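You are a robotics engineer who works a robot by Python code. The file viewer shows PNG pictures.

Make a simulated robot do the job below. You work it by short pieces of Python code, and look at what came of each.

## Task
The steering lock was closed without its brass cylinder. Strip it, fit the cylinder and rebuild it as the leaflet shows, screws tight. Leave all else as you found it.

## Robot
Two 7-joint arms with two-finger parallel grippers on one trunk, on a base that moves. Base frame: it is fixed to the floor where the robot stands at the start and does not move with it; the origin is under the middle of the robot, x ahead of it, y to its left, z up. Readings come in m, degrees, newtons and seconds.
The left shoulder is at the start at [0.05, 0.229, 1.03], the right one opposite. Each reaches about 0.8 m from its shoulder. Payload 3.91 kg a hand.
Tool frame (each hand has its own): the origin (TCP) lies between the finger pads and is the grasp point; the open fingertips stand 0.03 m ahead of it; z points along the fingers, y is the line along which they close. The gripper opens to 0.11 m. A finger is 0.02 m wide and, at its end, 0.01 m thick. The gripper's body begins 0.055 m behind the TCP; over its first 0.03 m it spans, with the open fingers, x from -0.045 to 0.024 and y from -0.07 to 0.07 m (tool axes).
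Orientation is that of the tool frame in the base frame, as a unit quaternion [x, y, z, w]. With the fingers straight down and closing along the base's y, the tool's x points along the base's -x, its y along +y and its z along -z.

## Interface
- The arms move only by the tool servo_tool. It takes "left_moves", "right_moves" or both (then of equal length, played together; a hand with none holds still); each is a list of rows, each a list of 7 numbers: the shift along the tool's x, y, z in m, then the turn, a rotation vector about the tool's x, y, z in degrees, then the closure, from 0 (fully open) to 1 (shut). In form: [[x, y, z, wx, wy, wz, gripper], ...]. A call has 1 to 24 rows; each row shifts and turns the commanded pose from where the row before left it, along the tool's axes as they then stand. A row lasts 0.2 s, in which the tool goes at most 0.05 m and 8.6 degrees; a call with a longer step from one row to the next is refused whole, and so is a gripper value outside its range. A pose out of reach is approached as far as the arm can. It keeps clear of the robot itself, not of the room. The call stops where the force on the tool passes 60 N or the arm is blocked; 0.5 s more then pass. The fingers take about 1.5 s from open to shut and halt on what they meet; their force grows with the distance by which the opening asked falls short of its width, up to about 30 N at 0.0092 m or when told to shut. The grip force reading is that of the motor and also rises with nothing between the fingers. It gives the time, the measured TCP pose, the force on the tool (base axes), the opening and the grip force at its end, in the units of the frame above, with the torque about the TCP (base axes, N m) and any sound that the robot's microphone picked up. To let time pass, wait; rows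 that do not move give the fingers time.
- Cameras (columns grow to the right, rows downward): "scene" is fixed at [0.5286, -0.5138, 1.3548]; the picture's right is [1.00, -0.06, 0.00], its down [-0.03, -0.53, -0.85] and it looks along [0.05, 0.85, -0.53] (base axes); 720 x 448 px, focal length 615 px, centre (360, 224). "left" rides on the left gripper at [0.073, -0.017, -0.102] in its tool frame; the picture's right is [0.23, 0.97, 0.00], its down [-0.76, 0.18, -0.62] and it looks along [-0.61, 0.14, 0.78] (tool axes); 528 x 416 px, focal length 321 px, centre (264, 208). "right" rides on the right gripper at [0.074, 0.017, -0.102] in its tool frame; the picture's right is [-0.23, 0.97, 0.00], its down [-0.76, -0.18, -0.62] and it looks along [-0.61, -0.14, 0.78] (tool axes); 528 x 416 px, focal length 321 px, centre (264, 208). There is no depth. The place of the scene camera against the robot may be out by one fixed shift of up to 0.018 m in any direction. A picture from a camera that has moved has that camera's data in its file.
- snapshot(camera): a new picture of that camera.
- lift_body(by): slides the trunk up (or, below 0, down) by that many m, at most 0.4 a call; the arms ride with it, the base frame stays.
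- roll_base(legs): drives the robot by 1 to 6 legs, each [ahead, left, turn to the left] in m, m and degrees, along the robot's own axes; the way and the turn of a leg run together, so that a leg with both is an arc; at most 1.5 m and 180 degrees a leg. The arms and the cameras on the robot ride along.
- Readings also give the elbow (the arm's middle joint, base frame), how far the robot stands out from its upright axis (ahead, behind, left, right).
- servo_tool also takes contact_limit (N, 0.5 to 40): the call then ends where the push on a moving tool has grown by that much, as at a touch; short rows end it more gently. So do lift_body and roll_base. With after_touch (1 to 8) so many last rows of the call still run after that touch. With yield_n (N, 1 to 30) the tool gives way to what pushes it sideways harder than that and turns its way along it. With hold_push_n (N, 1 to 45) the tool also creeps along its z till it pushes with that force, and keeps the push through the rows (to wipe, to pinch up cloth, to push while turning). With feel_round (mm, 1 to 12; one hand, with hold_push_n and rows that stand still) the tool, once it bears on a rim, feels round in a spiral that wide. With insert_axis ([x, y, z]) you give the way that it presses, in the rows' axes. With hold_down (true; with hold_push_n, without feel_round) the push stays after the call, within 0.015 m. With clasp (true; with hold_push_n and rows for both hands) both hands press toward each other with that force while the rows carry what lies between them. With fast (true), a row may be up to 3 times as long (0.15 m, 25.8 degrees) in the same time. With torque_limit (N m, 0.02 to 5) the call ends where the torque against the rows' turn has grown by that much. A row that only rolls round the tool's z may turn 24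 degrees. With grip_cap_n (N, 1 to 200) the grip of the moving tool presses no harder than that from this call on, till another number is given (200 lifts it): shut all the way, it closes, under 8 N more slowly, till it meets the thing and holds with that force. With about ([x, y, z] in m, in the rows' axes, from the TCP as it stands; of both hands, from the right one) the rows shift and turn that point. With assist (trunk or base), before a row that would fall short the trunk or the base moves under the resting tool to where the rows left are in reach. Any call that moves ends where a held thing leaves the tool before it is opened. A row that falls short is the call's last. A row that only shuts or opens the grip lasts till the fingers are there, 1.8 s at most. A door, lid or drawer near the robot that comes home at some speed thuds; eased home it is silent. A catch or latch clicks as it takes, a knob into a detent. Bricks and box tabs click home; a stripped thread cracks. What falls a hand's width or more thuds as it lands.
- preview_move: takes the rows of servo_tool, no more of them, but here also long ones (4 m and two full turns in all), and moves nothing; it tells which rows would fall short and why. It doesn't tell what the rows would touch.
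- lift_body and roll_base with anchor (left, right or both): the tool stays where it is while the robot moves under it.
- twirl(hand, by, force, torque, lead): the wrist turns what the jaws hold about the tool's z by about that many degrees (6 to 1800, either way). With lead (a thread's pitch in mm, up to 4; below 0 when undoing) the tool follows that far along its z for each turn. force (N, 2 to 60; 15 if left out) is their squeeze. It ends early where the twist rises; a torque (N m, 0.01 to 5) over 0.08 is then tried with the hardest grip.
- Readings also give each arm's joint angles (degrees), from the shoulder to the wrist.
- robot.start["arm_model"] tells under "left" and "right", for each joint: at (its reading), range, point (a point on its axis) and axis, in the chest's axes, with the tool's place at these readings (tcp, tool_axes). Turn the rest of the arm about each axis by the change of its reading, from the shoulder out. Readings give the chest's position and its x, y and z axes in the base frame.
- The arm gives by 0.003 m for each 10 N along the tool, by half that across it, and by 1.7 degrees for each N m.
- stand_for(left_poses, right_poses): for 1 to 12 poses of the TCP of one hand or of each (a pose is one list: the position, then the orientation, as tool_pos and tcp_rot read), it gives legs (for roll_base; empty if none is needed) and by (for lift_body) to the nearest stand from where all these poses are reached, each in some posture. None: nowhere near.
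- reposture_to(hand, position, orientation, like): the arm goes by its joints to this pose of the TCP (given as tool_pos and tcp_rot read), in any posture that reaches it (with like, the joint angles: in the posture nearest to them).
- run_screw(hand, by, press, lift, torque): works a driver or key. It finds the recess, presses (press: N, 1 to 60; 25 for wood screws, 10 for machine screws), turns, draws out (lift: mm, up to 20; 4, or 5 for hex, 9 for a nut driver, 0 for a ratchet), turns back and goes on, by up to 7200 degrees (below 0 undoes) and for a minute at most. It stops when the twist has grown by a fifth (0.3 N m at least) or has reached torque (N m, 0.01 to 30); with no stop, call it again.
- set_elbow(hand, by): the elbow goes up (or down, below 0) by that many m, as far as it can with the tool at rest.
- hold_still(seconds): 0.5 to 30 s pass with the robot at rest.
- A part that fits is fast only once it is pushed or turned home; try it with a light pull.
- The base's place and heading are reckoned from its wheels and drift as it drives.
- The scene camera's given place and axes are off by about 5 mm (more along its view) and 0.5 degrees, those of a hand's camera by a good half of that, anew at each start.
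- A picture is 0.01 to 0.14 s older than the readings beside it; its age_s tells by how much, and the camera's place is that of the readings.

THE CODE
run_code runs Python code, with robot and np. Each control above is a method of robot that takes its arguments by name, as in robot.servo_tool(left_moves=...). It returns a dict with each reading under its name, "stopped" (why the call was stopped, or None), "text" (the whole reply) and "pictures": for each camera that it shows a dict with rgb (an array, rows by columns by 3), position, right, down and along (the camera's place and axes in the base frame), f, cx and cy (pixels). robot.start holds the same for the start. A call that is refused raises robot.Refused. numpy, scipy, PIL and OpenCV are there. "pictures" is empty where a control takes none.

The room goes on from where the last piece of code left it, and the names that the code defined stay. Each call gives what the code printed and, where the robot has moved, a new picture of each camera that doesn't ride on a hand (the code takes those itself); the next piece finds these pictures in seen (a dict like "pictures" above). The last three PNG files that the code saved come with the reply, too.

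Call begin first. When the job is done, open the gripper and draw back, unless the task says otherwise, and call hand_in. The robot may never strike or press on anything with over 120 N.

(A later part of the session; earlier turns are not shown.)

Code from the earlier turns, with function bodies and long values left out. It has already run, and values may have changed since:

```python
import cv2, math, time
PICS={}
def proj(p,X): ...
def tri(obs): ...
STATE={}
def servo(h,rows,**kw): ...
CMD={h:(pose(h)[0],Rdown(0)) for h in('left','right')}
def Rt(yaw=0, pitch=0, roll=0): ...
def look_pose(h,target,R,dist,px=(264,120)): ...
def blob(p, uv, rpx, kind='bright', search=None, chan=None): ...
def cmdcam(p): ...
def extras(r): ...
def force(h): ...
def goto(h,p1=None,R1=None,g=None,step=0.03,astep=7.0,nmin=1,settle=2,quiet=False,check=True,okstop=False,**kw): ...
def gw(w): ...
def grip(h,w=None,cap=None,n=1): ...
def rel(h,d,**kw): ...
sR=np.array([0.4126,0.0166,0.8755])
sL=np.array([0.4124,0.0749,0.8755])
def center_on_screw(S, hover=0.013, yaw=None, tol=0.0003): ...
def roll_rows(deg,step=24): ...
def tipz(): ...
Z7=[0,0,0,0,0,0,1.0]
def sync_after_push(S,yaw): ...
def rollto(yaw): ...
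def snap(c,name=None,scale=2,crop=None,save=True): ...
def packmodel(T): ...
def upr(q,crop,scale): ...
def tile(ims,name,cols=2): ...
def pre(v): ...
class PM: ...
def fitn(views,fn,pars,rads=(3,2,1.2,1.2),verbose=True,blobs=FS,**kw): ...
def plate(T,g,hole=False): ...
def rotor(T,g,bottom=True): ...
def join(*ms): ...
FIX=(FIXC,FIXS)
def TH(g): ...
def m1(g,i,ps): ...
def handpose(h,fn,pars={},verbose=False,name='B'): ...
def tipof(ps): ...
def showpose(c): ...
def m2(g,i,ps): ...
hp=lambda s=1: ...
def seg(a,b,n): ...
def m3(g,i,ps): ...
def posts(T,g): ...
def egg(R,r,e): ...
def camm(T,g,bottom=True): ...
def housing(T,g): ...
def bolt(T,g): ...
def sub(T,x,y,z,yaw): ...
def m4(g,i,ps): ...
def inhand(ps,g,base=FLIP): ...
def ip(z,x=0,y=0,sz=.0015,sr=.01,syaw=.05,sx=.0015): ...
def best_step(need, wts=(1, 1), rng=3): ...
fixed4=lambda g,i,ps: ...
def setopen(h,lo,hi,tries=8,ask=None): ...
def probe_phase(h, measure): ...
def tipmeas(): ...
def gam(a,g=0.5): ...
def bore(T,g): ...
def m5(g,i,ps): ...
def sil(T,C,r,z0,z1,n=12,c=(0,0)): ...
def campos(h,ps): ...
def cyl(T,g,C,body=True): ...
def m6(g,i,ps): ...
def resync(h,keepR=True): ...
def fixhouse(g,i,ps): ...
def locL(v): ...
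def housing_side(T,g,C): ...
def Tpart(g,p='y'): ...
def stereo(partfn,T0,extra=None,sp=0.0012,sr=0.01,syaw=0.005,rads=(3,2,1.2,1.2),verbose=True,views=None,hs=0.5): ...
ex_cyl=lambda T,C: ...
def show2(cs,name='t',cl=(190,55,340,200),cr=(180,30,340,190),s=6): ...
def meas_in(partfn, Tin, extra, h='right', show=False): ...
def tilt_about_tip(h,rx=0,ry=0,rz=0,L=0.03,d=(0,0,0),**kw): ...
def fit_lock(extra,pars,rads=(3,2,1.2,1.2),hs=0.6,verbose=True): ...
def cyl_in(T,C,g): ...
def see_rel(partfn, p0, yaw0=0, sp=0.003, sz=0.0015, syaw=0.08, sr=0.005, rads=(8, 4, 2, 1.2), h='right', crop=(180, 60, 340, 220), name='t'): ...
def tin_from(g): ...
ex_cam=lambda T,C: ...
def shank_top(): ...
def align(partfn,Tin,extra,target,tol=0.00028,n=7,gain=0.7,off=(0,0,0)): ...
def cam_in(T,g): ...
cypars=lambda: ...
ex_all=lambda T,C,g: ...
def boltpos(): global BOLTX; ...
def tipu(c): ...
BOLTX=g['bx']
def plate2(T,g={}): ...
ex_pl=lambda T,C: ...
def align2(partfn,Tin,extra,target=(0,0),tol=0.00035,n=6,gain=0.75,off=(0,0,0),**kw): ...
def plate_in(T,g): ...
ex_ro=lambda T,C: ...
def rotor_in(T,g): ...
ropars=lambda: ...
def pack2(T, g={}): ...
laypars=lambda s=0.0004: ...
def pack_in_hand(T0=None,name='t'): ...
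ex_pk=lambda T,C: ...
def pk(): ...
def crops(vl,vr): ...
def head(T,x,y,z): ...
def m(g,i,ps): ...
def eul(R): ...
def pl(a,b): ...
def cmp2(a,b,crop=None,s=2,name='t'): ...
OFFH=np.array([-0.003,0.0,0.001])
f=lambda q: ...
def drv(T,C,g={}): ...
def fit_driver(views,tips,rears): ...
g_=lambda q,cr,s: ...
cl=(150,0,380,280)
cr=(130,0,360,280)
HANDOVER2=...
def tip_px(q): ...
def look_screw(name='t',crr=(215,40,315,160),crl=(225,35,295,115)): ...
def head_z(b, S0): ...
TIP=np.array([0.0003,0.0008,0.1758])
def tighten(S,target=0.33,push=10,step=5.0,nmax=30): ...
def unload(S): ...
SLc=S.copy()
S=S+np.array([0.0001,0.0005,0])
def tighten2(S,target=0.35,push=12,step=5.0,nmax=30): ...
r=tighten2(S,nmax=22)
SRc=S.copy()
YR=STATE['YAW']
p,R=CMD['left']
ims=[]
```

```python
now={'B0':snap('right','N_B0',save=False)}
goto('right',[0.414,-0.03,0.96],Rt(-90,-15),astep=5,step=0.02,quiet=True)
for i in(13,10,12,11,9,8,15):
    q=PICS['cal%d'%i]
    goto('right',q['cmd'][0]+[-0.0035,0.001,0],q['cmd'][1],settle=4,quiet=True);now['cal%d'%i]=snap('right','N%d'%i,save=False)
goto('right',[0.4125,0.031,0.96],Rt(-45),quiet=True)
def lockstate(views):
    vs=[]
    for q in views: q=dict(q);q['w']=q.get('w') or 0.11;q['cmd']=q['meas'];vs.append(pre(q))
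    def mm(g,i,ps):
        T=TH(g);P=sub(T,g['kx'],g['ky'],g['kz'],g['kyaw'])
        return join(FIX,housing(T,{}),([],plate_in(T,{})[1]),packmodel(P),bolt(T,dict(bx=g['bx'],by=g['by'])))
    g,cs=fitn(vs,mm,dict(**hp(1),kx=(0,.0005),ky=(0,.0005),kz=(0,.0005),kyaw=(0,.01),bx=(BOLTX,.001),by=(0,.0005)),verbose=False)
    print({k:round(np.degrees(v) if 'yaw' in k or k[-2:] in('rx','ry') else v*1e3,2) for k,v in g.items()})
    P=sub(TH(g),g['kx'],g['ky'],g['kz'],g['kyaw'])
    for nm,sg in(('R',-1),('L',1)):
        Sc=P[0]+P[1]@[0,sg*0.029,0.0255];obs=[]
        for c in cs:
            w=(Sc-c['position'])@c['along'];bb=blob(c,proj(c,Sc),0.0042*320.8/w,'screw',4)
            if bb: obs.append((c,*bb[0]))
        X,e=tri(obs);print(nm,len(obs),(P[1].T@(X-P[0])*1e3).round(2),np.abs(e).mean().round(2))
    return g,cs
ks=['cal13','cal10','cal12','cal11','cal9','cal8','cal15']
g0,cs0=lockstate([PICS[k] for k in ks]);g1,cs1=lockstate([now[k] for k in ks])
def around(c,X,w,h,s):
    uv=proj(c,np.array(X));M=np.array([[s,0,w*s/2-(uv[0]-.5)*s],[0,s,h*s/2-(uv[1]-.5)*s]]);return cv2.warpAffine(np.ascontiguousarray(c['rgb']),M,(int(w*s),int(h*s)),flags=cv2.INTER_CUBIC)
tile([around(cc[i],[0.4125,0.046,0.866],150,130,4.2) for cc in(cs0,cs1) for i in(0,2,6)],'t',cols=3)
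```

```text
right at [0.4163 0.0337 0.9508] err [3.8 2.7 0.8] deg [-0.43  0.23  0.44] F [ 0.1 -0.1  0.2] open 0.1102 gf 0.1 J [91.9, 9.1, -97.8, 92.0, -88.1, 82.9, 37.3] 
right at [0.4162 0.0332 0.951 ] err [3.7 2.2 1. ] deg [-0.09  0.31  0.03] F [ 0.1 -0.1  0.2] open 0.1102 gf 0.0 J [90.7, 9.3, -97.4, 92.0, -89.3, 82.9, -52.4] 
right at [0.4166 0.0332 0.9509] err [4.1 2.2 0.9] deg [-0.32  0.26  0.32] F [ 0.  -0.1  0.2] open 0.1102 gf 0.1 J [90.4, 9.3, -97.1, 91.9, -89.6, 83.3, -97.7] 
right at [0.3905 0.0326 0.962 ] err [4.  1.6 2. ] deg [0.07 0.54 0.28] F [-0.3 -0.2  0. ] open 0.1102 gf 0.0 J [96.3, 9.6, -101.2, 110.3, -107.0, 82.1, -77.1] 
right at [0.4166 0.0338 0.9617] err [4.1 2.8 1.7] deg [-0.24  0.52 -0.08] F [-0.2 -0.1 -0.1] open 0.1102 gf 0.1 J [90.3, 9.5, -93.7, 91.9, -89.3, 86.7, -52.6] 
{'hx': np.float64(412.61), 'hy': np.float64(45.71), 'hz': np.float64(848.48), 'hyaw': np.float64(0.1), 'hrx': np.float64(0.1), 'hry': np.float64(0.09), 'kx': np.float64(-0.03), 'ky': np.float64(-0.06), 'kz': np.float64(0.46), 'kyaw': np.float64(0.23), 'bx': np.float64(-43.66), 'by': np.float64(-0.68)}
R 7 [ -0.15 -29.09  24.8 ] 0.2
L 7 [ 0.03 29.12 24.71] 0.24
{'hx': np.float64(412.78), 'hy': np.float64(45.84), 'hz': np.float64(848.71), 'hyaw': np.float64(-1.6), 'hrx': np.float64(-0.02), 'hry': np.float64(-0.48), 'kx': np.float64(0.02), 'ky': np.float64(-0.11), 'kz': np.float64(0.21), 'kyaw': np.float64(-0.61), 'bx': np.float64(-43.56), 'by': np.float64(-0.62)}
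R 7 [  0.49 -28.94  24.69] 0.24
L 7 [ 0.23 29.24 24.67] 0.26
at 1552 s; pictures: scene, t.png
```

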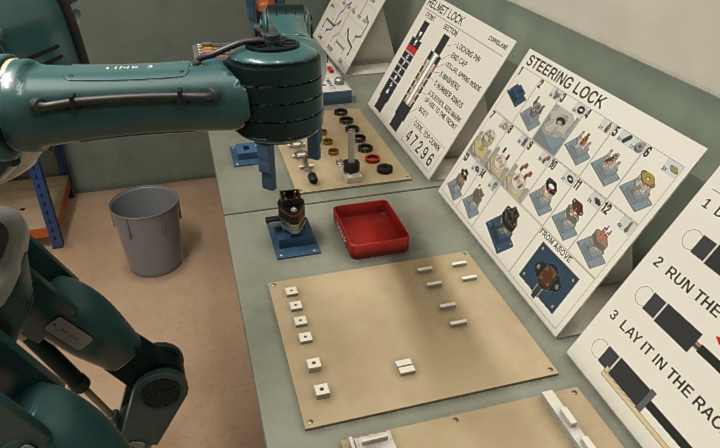

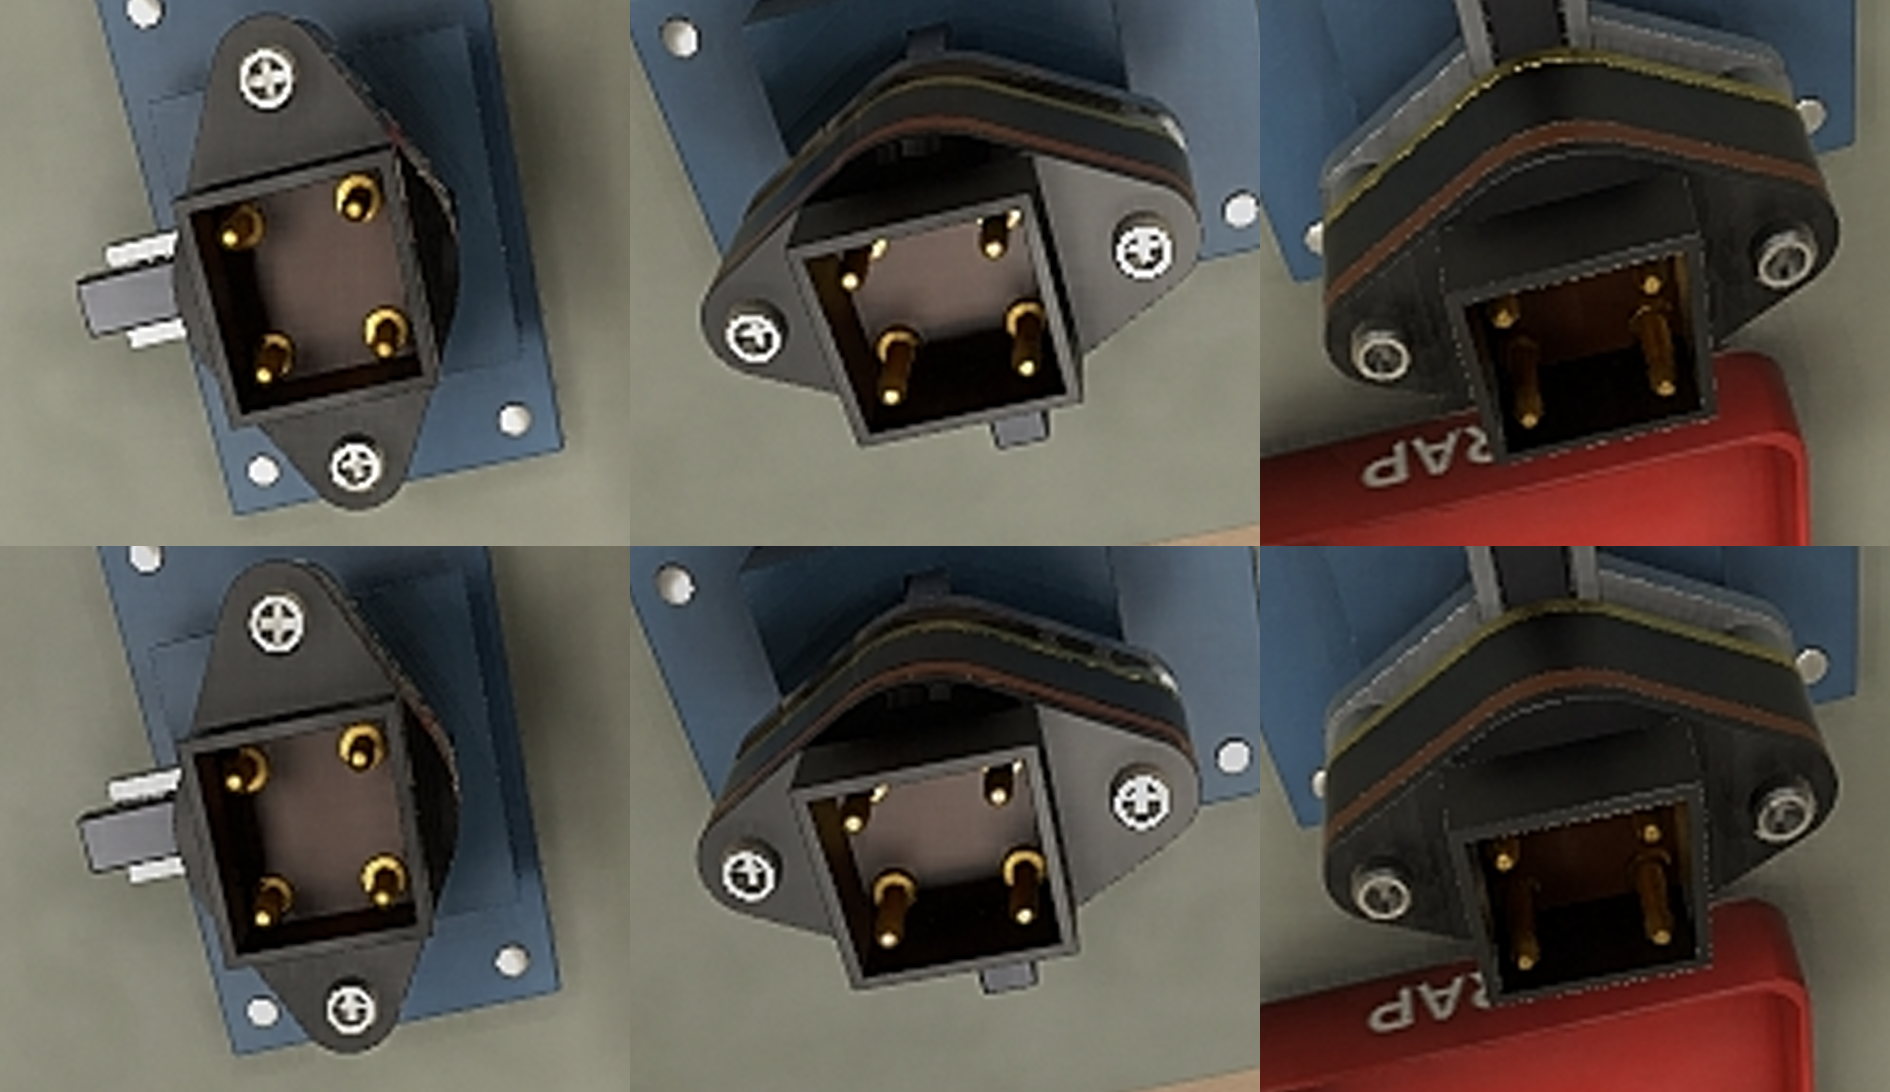

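```python
goto('right',[0.414,-0.05,0.96],Rt(-90,-15),astep=6,step=0.02,quiet=True)
goto('right',look_pose('right',sR,Rt(-90,-70),0.185,px=(264,110))+OFFH,Rt(-90,-70),astep=5,step=0.02,settle=3,quiet=True)
S=SRc.copy();S[2]=0.8755
goto('left',np.r_[S[:2],0.93]-Rt(-90)@TIP,Rt(-90),step=0.02,quiet=True);STATE['YAW']=-90
rollto(YR+90+1)
S=center_on_screw(S,hover=0.015)
S=center_on_screw(S,hover=0.015)
goto('left',S+[0,0,0.003]-CMD['left'][1]@TIP,step=0.003,settle=3,contact_limit=2)
def look2(crr):
    a=snap('left','A',save=False);b=snap('right','B',save=False)
    tile([g_(b,crr,12),g_(a,(235,45,285,95),16)],'t',cols=2)
look2((230,70,300,140))
```

```text
right at [ 0.4172 -0.0492  0.9629] err [3.2 0.8 2.9] deg [-0.09  0.33  0.29] F [-0.2 -0.3  0.4] open 0.1102 gf 0.1 J [85.2, 33.2, -88.8, 107.8, -89.8, 75.5, -16.2] 
head [0.4102 0.0152 0.8755] shift [ 1.09 -0.63  0.  ] area 1.07
head [0.4107 0.0147 0.8755] shift [ 0.52 -0.49  0.  ] area 1.15
left at [0.4094 0.0163 1.0544] err [-1.3  2.4  0.1] deg [ 0.01 -0.36 -0.22] F [ 0.2 -0.2 -1. ] open 0.0327 gf 30.1 J [102.9, 18.6, -91.8, 99.7, 102.1, -90.3, 58.5]
at 1565 s; pictures: scene, t.png
```

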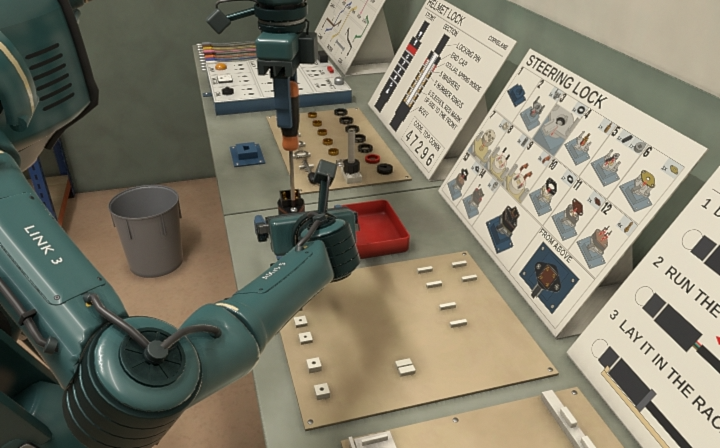

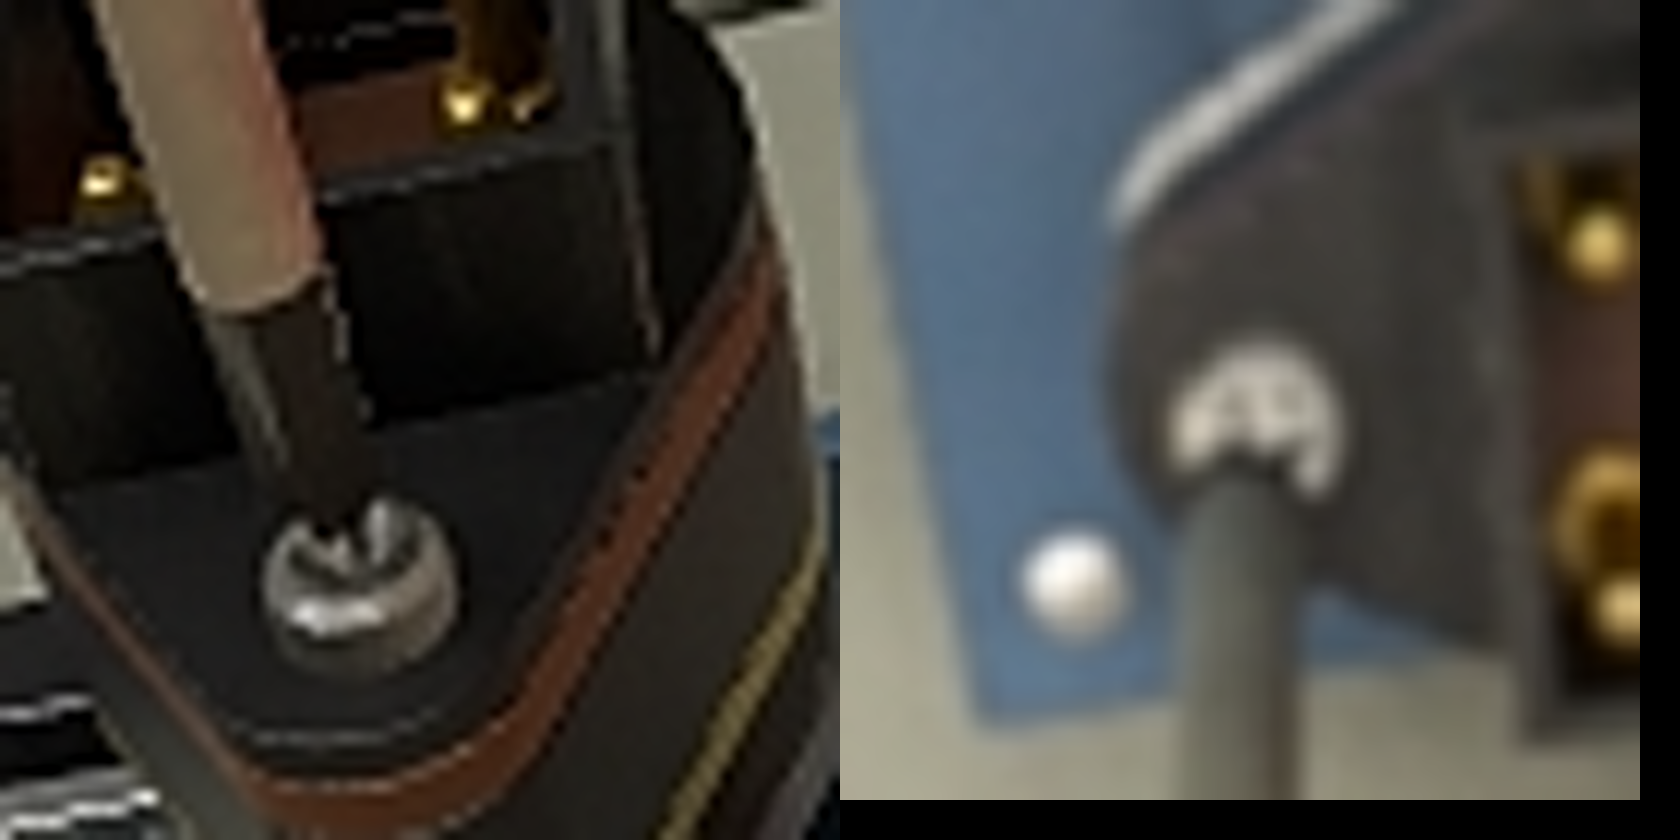

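```python
S=S+np.array([0.0001,0.0005,0]);R=CMD['left'][1]
goto('left',S+[0,0,0.003]-R@TIP,R,settle=2,quiet=True)
r=goto('left',S+[0,0,-0.006]-R@TIP,R,step=0.001,contact_limit=2.5,okstop=True,settle=0)
assert r['stopped']
r=servo('left',[Z7]*10,hold_push_n=16,about=list(TIP));print(force('left').round(1),tipz())
def tighten3(S,target=0.44,push=16,step=3.0,nmax=16):
    ms=[]
    for i in range(nmax):
        r=servo('left',roll_rows(step,step)+[Z7]*3,hold_push_n=push,about=list(TIP),torque_limit=0.5)
        STATE['YAW']-=step;mz=r['left_moment'][2];ms.append(mz)
        print('cmd %.1f'%STATE['YAW'],'F',force('left').round(1),'M',r['left_moment'],'z %.4f'%tipz()[2],r['left_opening'],extras(r) or '')
        if r['stopped'] or extras(r) or (len(ms)>2 and np.mean(ms[-3:])>=target) or mz>target+0.08 or mz<max(ms)-0.11 or np.linalg.norm((tipz()-S)[:2])>0.006: break
    return r
r=tighten3(S)
look2((230,70,300,140))
```

```text
left at [0.4107 0.0169 1.0509] err [-0.   2.5  5.6] deg [ 0.12 -0.4  -0.22] F [ 0.   0.5 -0.1] open 0.0327 gf 30.0 J [102.5, 18.7, -92.1, 99.9, 101.6, -90.0, 58.7] ['stopped in row 8 (left hand): the force on the tool changed ']
[-0.5  0.  13.2] [0.4124 0.0152 0.872 ]
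cmd -25.1 F [-0.7 -0.5 15.4] M [-0.09, 0.13, 0.3] z 0.8730 0.0327 
cmd -28.1 F [-0.6 -0.  15.6] M [-0.1, 0.07, 0.35] z 0.8734 0.0327 
cmd -31.1 F [-0.4 -0.7 14.9] M [-0.11, 0.06, 0.36] z 0.8734 0.0327 
cmd -34.1 F [-0.7 -0.3 15.4] M [-0.09, 0.11, 0.4] z 0.8739 0.0327 
cmd -37.1 F [-1.  -0.  15.4] M [0.04, 0.14, 0.39] z 0.8739 0.0327 
cmd -40.1 F [-1.   0.4 15.4] M [0.05, 0.13, 0.42] z 0.8739 0.0327 
cmd -43.1 F [-0.7  0.2 14.8] M [0.0, 0.13, 0.4] z 0.8740 0.0327 
cmd -46.1 F [-0.5  0.4 15.6] M [0.04, 0.12, 0.4] z 0.8733 0.0327 
cmd -49.1 F [-0.6  0.2 15.3] M [0.04, 0.13, 0.39] z 0.8728 0.0327 
cmd -52.1 F [-0.6  0.2 15. ] M [0.02, 0.06, 0.42] z 0.8722 0.0327 
cmd -55.1 F [-0.6  0.2 15.6] M [0.07, 0.13, 0.44] z 0.8732 0.0327 
cmd -58.1 F [-1.2  0.4 15.4] M [0.05, 0.17, 0.66] z 0.8734 0.0327
at 1583 s; pictures: scene, t.png
```

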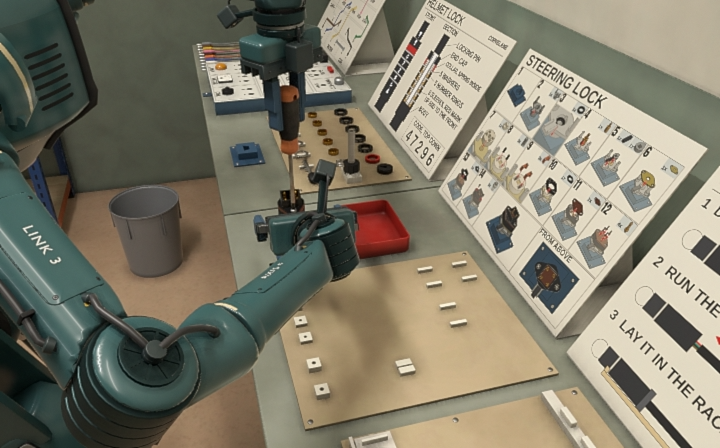

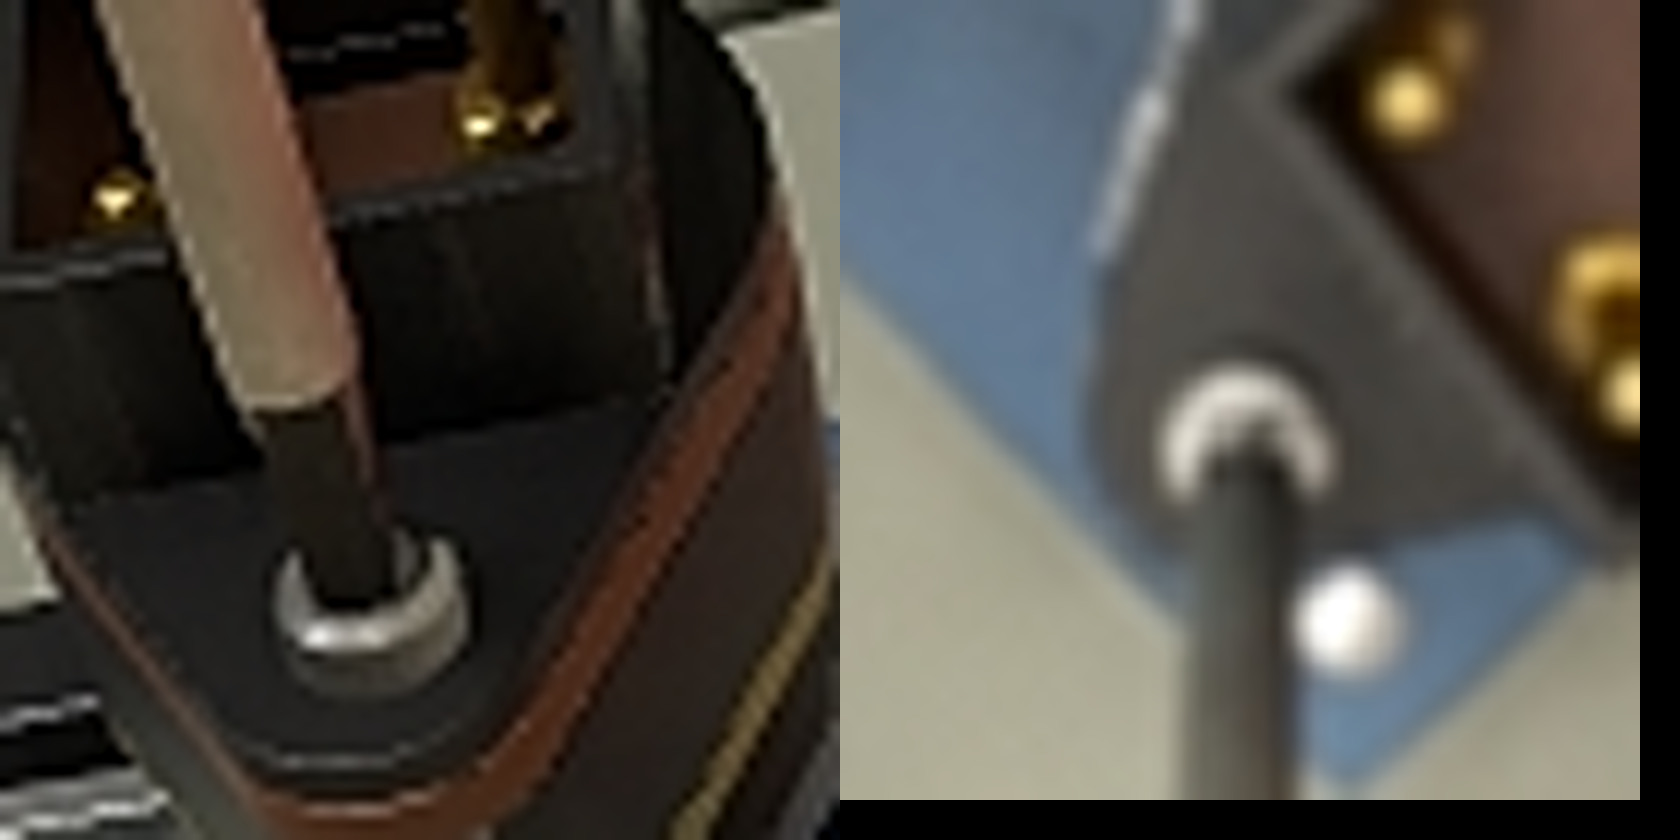

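```python
print([servo('left',[Z7]*2)['left_moment'][2] for i in range(2)])
r=servo('left',roll_rows(-2,2)+[Z7]*2,about=list(TIP));STATE['YAW']+=2;print(r['left_moment'])
r=servo('left',roll_rows(-1.5,2)+[Z7]*2,about=list(TIP));STATE['YAW']+=1.5;print(r['left_moment'])
r=servo('left',[[0,0,-0.001,0,0,0,1.0]]*6+[Z7]*2);print('M',r['left_moment'],'F',force('left').round(1))
r=servo('left',[[0,0,-0.002,0,0,0,1.0]]*4+[Z7]*2);print('M',r['left_moment'],'F',force('left').round(1))
sync_after_push(S,STATE['YAW']);SRc=S.copy()
p,R=CMD['left'];goto('left',p+[0,0,0.028],R,step=0.008)
rollto(-90)
S=SLc.copy();S[2]=0.8755;S[0]=0.4135
goto('left',np.r_[S[:2],0.907]-Rt(-90)@TIP,Rt(-90),step=0.015,quiet=True)
goto('right',look_pose('right',sL,Rt(-100,-55),0.205,px=(264,90))+OFFH,Rt(-100,-55),astep=5,step=0.02,settle=3,quiet=True)
rollto(-209.5+180+3.5)
S=center_on_screw(S,hover=0.015)
S=center_on_screw(S,hover=0.015)
goto('left',S+[0,0,0.003]-CMD['left'][1]@TIP,step=0.003,settle=3,contact_limit=2)
look2((230,55,300,125))
```

```text
[0.63, 0.61]
[0.09, 0.12, 0.09]
[-0.03, -0.02, -0.01]
M [-0.06, 0.0, 0.04] F [-0.4 -0.1  4. ]
M [-0.04, 0.02, 0.01] F [-0.  -0.  -0.4]
left at [0.4092 0.0183 1.0832] err [-1.1  3.8 -1.5] deg [ 0.1  -0.48 -0.19] F [ 0.1 -0.1 -0.8] open 0.0327 gf 30.1 J [102.6, 18.5, -86.1, 98.7, 102.5, -95.8, 26.4] 
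head [0.4123 0.0732 0.8755] shift [-1.19 -1.02  0.  ] area 1.23
left at [0.4128 0.0771 1.0647] err [ 0.6  4.8 -1.6] deg [-0.04 -0.47 -0.34] F [-0.4 -0.1 -1.2] open 0.0327 gf 29.7 J [102.1, 29.0, -88.6, 105.4, 101.8, -94.0, 50.6] 
head [0.4122 0.073  0.8755] shift [-0.08 -0.21  0.  ] area 1.23
left at [0.4122 0.0759 1.0536] err [ 0.   3.8 -0.7] deg [-0.   -0.36  0.13] F [ 0.5  0.3 -0.6] open 0.0327 gf 30.0 J [100.9, 29.1, -89.4, 105.9, 100.4, -93.0, 51.3]
at 1599 s; pictures: scene, t.png
```

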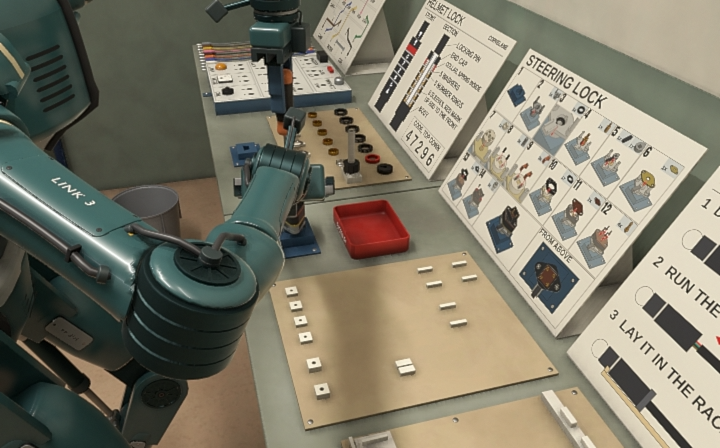

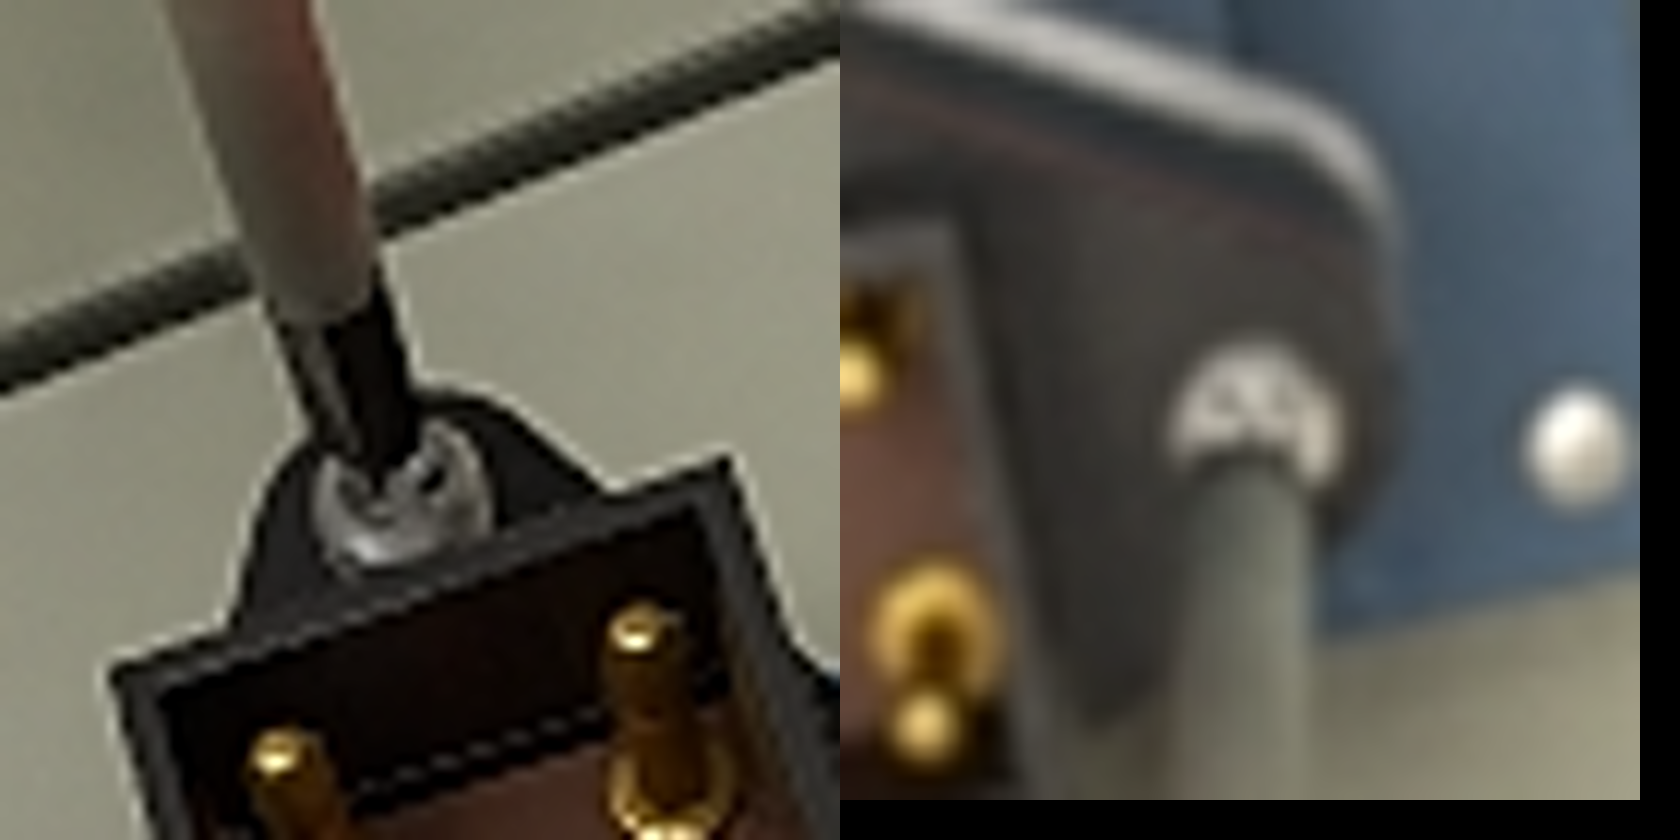

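```python
S=S+np.array([0.0003,0.0005,0]);R=CMD['left'][1]
goto('left',S+[0,0,0.003]-R@TIP,R,settle=2,quiet=True)
r=goto('left',S+[0,0,-0.006]-R@TIP,R,step=0.001,contact_limit=2.5,okstop=True,settle=0)
assert r['stopped']
r=servo('left',[Z7]*10,hold_push_n=16,about=list(TIP));print(force('left').round(1),tipz())
ms=[]
for i in range(36):
    st=3.0 if i<6 else 1.5
    r=servo('left',roll_rows(st,st)+[Z7]*3,hold_push_n=16,about=list(TIP),torque_limit=0.5)
    STATE['YAW']-=st;mz=r['left_moment'][2];ms.append(mz)
    print('cmd %.1f'%STATE['YAW'],'F',force('left').round(1),'M',r['left_moment'],'z %.4f'%tipz()[2],r['left_opening'],extras(r) or '')
    if r['stopped'] or extras(r) or mz>0.53 or mz<max(ms)-0.12 or np.linalg.norm((tipz()-S)[:2])>0.007: break
look2((230,55,300,125))
```

```text
left at [0.4119 0.0758 1.0483] err [-0.5  3.1  3. ] deg [ 0.07 -0.51  0.13] F [0.6 0.4 0.1] open 0.0327 gf 29.6 J [100.5, 29.2, -89.6, 106.1, 99.8, -92.7, 51.4] ['stopped in row 8 (left hand): the force on the tool changed ']
[-0.3  0.9 13.6] [0.4135 0.0777 0.8722]
cmd -29.0 F [-0.8  0.9 14.8] M [0.12, 0.11, 0.24] z 0.8723 0.0327 
cmd -32.0 F [-0.2  0.6 14.8] M [0.13, 0.15, 0.35] z 0.8739 0.0327 
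cmd -35.0 F [-0.7  0.3 14.9] M [0.08, 0.14, 0.38] z 0.8739 0.0327 
cmd -38.0 F [-0.7  0.7 15.1] M [0.06, 0.13, 0.38] z 0.8735 0.0327 
cmd -41.0 F [-0.5  0.7 15.2] M [0.11, 0.1, 0.39] z 0.8726 0.0327 
cmd -44.0 F [-0.5  0.5 15.7] M [0.05, 0.06, 0.41] z 0.8731 0.0327 
cmd -45.5 F [-0.1  0.4 15.3] M [0.07, 0.06, 0.4] z 0.8731 0.0327 
cmd -47.0 F [-0.4  0.3 15.5] M [0.06, 0.04, 0.43] z 0.8731 0.0327 
cmd -48.5 F [-0.4  0.9 15. ] M [0.08, 0.0, 0.39] z 0.8729 0.0327 
cmd -50.0 F [-0.4  0.5 15.8] M [0.06, 0.03, 0.43] z 0.8734 0.0327 
cmd -51.5 F [-0.3  0.5 15.2] M [0.1, 0.01, 0.43] z 0.8734 0.0327 
cmd -53.0 F [-0.1  0.8 15.9] M [0.1, 0.05, 0.4] z 0.8734 0.0327 
cmd -54.5 F [-0.1  0.6 15.5] M [0.1, -0.02, 0.46] z 0.8733 0.0327 
cmd -56.0 F [-0.3  0.2 15.2] M [0.06, 0.1, 0.42] z 0.8721 0.0327 
cmd -57.5 F [-1.  -0.1 15.6] M [-0.01, 0.08, 0.46] z 0.8740 0.0327 
cmd -59.0 F [-0.2  0.2 14.9] M [0.07, 0.09, 0.46] z 0.8735 0.0327 
cmd -60.5 F [-0.9  0.3 15.3] M [0.02, 0.08, 0.46] z 0.8733 0.0327 
cmd -62.0 F [-0.5  0.1 15.6] M [0.0, 0.07, 0.42] z 0.8723 0.0327 
cmd -63.5 F [-0.4  0.1 15.5] M [0.04, 0.09, 0.49] z 0.8734 0.0327 
cmd -65.0 F [-0.6  0.1 15.2] M [-0.01, 0.08, 0.48] z 0.8740 0.0327 
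cmd -66.5 F [-0.5  0.2 15.4] M [-0.01, 0.06, 0.53] z 0.8740 0.0327 
cmd -68.0 F [-0.6 -0.2 15.2] M [-0.06, 0.05, 0.89] z 0.8731 0.0328
at 1628 s; pictures: scene, t.png
```

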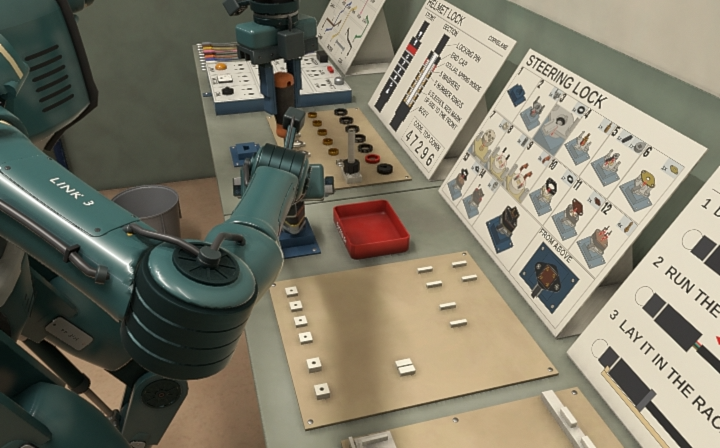

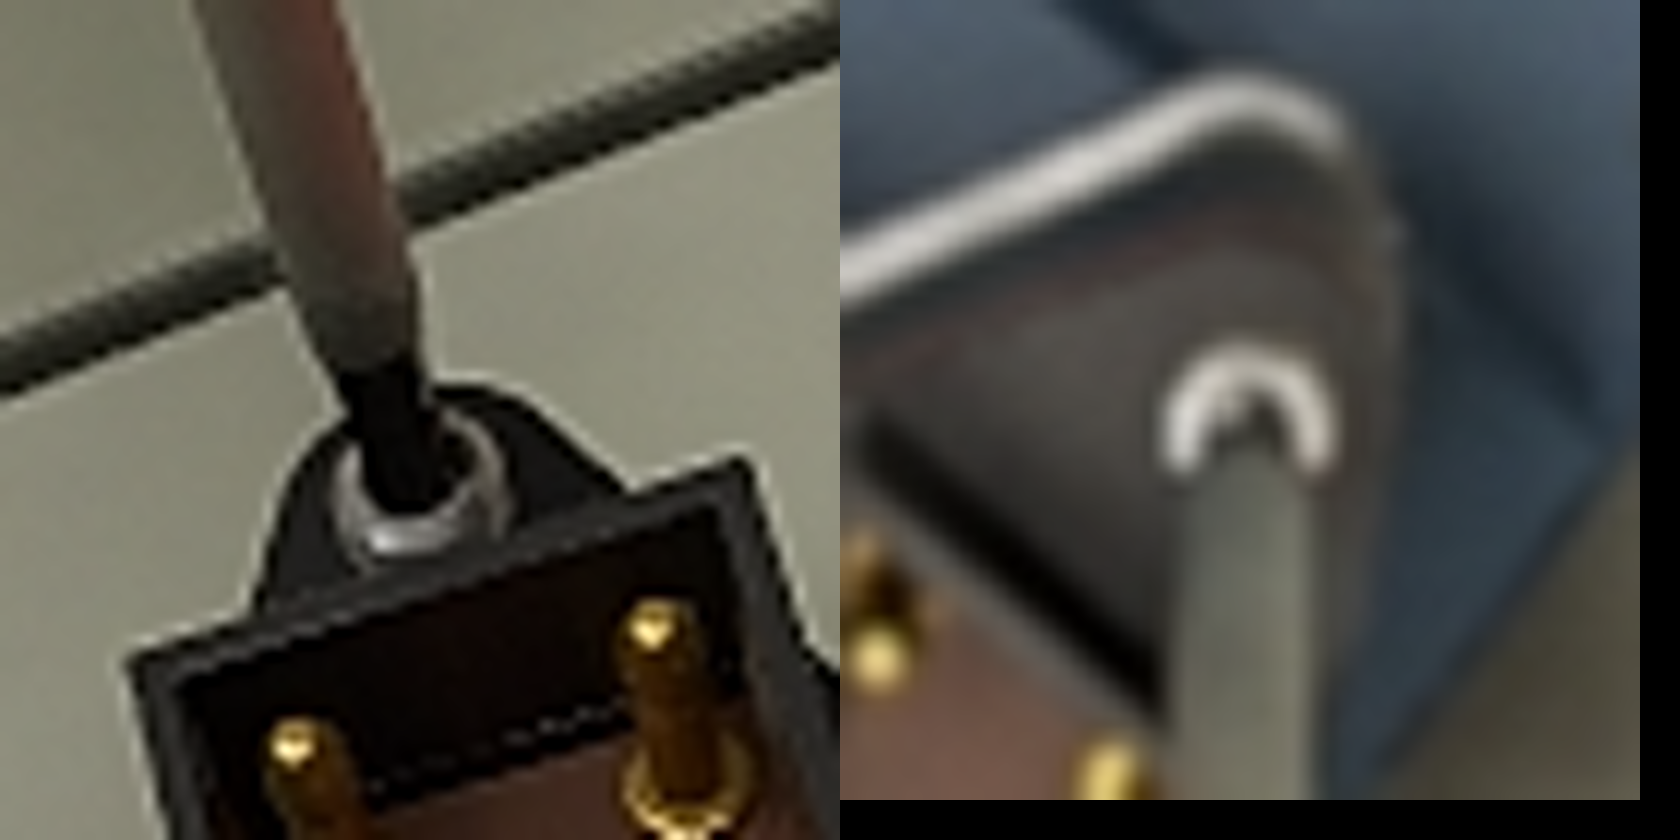

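```python
r=servo('left',[Z7]*2);print(r['left_moment'],extras(r))
for d_ in(2,1.5):
    r=servo('left',roll_rows(-d_,2)+[Z7]*2,about=list(TIP));STATE['YAW']+=d_;print(r['left_moment'],extras(r))
r=servo('left',[[0,0,-0.001,0,0,0,1.0]]*6+[Z7]*2);print('M',r['left_moment'],'F',force('left').round(1))
r=servo('left',[[0,0,-0.002,0,0,0,1.0]]*4+[Z7]*2);print('M',r['left_moment'],'F',force('left').round(1))
sync_after_push(S,STATE['YAW'])
p,R=CMD['left'];goto('left',p+[0,0,0.04],R,step=0.008,quiet=True)
rollto(-90)
resync('left')
pR,RR=HANDOVER2['R']
p,R=CMD['right'];goto('right',p-0.05*R[:,2],R,step=0.02,quiet=True)
goto('right',pR+[0,-0.08,0],RR,astep=5,g=gw(0.06))
goto('left',[0.4225,-0.114,1.095],Rt(-90),step=0.02,quiet=True)
mL=HANDOVER2['mL'];print(mL[0],HANDOVER2['L'][0],HANDOVER2['mR'][0],pR)
goto('left',mL[0],HANDOVER2['L'][1],step=0.012,settle=3)
goto('right',pR+[0,-0.04,0],RR,step=0.01,settle=3)
b=snap('right','B',save=False);a=snap('left','A',save=False)
tile([g_(b,cr,2.5),g_(a,cl,2.5)],'t',cols=2)
```

```text
[-0.06, 0.07, 0.94] []
[-0.01, -0.03, 0.22] []
[0.01, 0.01, 0.01] []
M [-0.01, -0.14, 0.02] F [ 0.8 -0.3  2.9]
M [-0.01, 0.0, -0.01] F [-0.  -0.1 -1.3]
left resync [-1.5  2.4  0. ] 0.51
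right at [ 0.4208 -0.2193  1.0023] err [3.8 0.7 1.3] deg [0.4  0.01 0.14] F [-0.  -0.2  0.5] open 0.0599 gf 0.0 J [35.6, 65.5, -50.9, 93.4, -16.0, 68.3, -101.7] 
[ 0.4233 -0.1135  1.056 ] [ 0.4227 -0.1154  1.0528] [ 0.4207 -0.1393  1.0031] [ 0.417 -0.14   1.001]
left at [ 0.4229 -0.1135  1.056 ] err [-0.4 -0.   0. ] deg [ 0.02 -0.03  0.22] F [-0.   0.3 -1. ] open 0.0328 gf 29.9 J [96.8, -5.1, -84.9, 72.7, 98.5, -94.7, -11.0] 
right at [ 0.4209 -0.1794  1.0035] err [3.9 0.6 2.5] deg [0.29 0.03 0.02] F [-0.1  0.1 -0.3] open 0.0599 gf 0.1 J [38.2, 62.9, -54.4, 97.2, -17.3, 61.6, -100.7]
at 1645 s; pictures: scene, t.png
```

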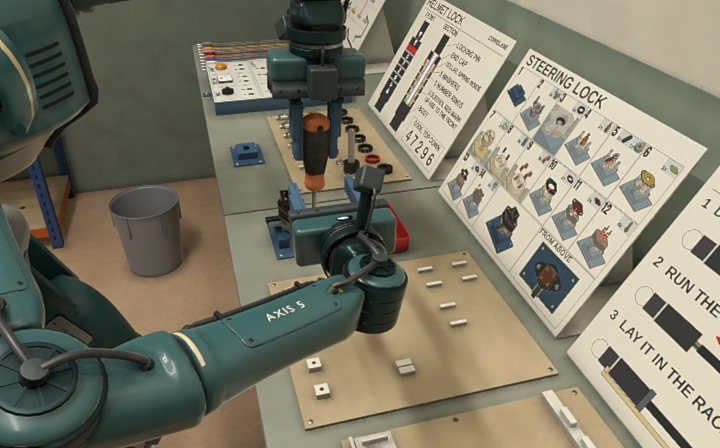

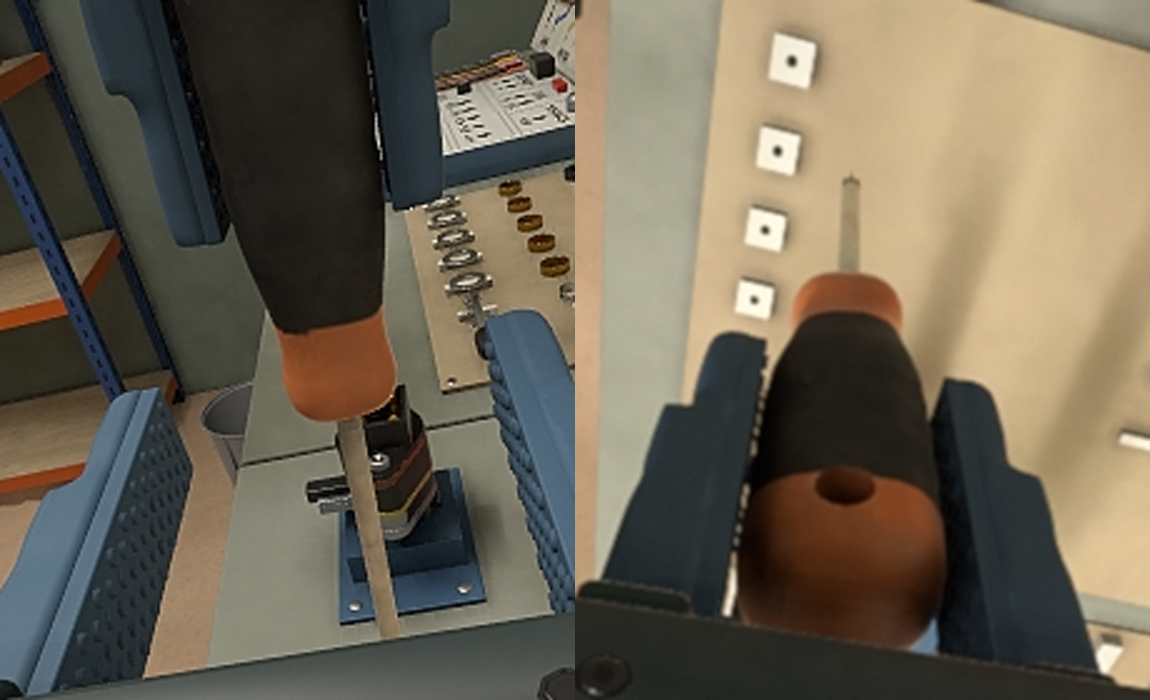

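```python
goto('right',pR,RR,step=0.005,settle=3,contact_limit=3)
b=snap('right','B',save=False)
cmp2(HANDOVER2['picR'],b,crop=(130,0,400,300),s=2.3)
```

```text
right at [ 0.4204 -0.1397  1.0034] err [3.4 0.3 2.4] deg [0.35 0.08 0.2 ] F [-0.2  0.1  0.1] open 0.0599 gf 0.2 J [39.1, 59.0, -55.6, 100.3, -20.4, 55.4, -98.4]
at 1647 s; pictures: scene, t.png
```

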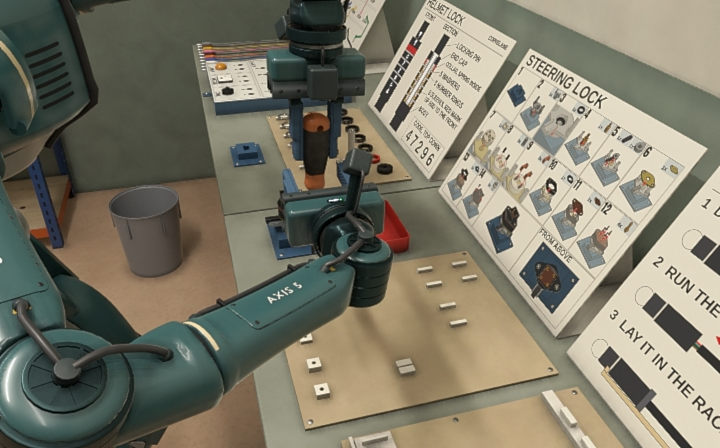

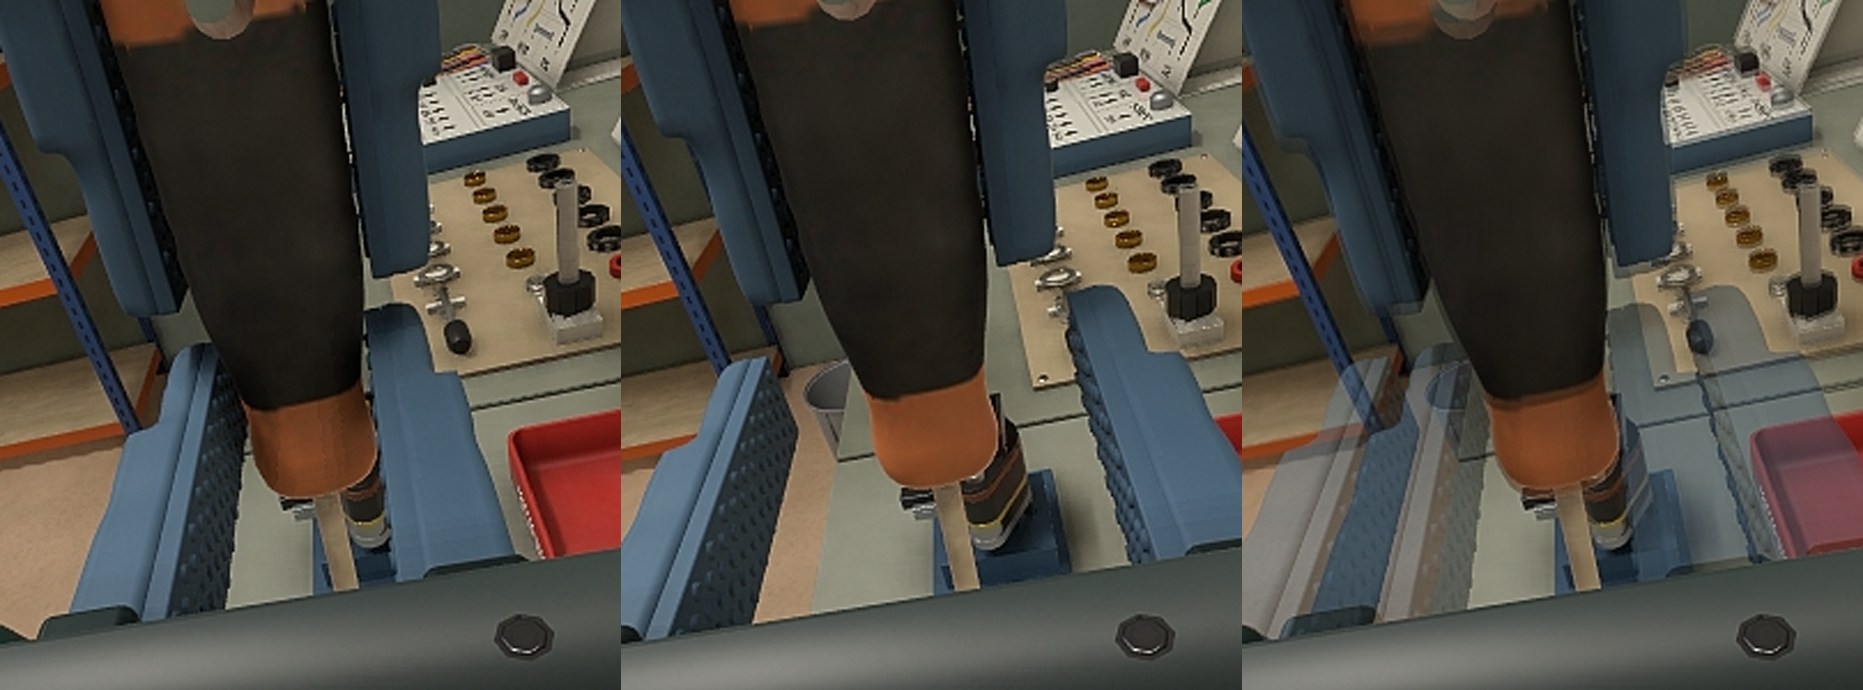

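```python
rel('right',[0.0008,0.0005,0.0018],settle=3,quiet=True)
r=grip('right',None,cap=200,n=3);print('left F',force('left').round(1))
assert 0.026<r['right_opening']<0.030 and r['right_gripper_force']>20
grip('left',0.06,n=2)
p,R=CMD['left'];goto('left',p-0.075*R[:,2],R,step=0.012)
b=snap('right','B',save=False)
cmp2(PICS['HR'],b,crop=(130,0,400,300),s=2.3)
```

```text
right at [ 0.4219 -0.1386  1.0045] err [4.1 0.9 1.7] deg [0.29 0.03 0.25] F [-0.1 -0.2  0.2] open 0.0599 gf 0.0 J [39.4, 58.8, -55.6, 100.1, -20.5, 55.4, -98.1] 
right grip: open 0.0272 gf 29.4 F [-1.2 -0.2  0.2] M [-0.04, 0.05, 0.12] pos [ 0.4197 -0.1396  1.0035] 
left F [ 0.9  0.3 -0. ]
left grip: open 0.0598 gf 0.2 F [0.6 0.2 0.3] M [0.01, 0.0, -0.01] pos [ 0.4239 -0.1139  1.0566] 
left at [ 0.4265 -0.1092  1.1312] err [-0.7  1.4  0.4] deg [0.2  0.12 0.21] F [-0.   0.2  0.4] open 0.0598 gf 0.2 J [103.3, -6.8, -79.0, 66.5, 102.2, -102.5, -13.4]
at 1654 s; pictures: scene, t.png
```

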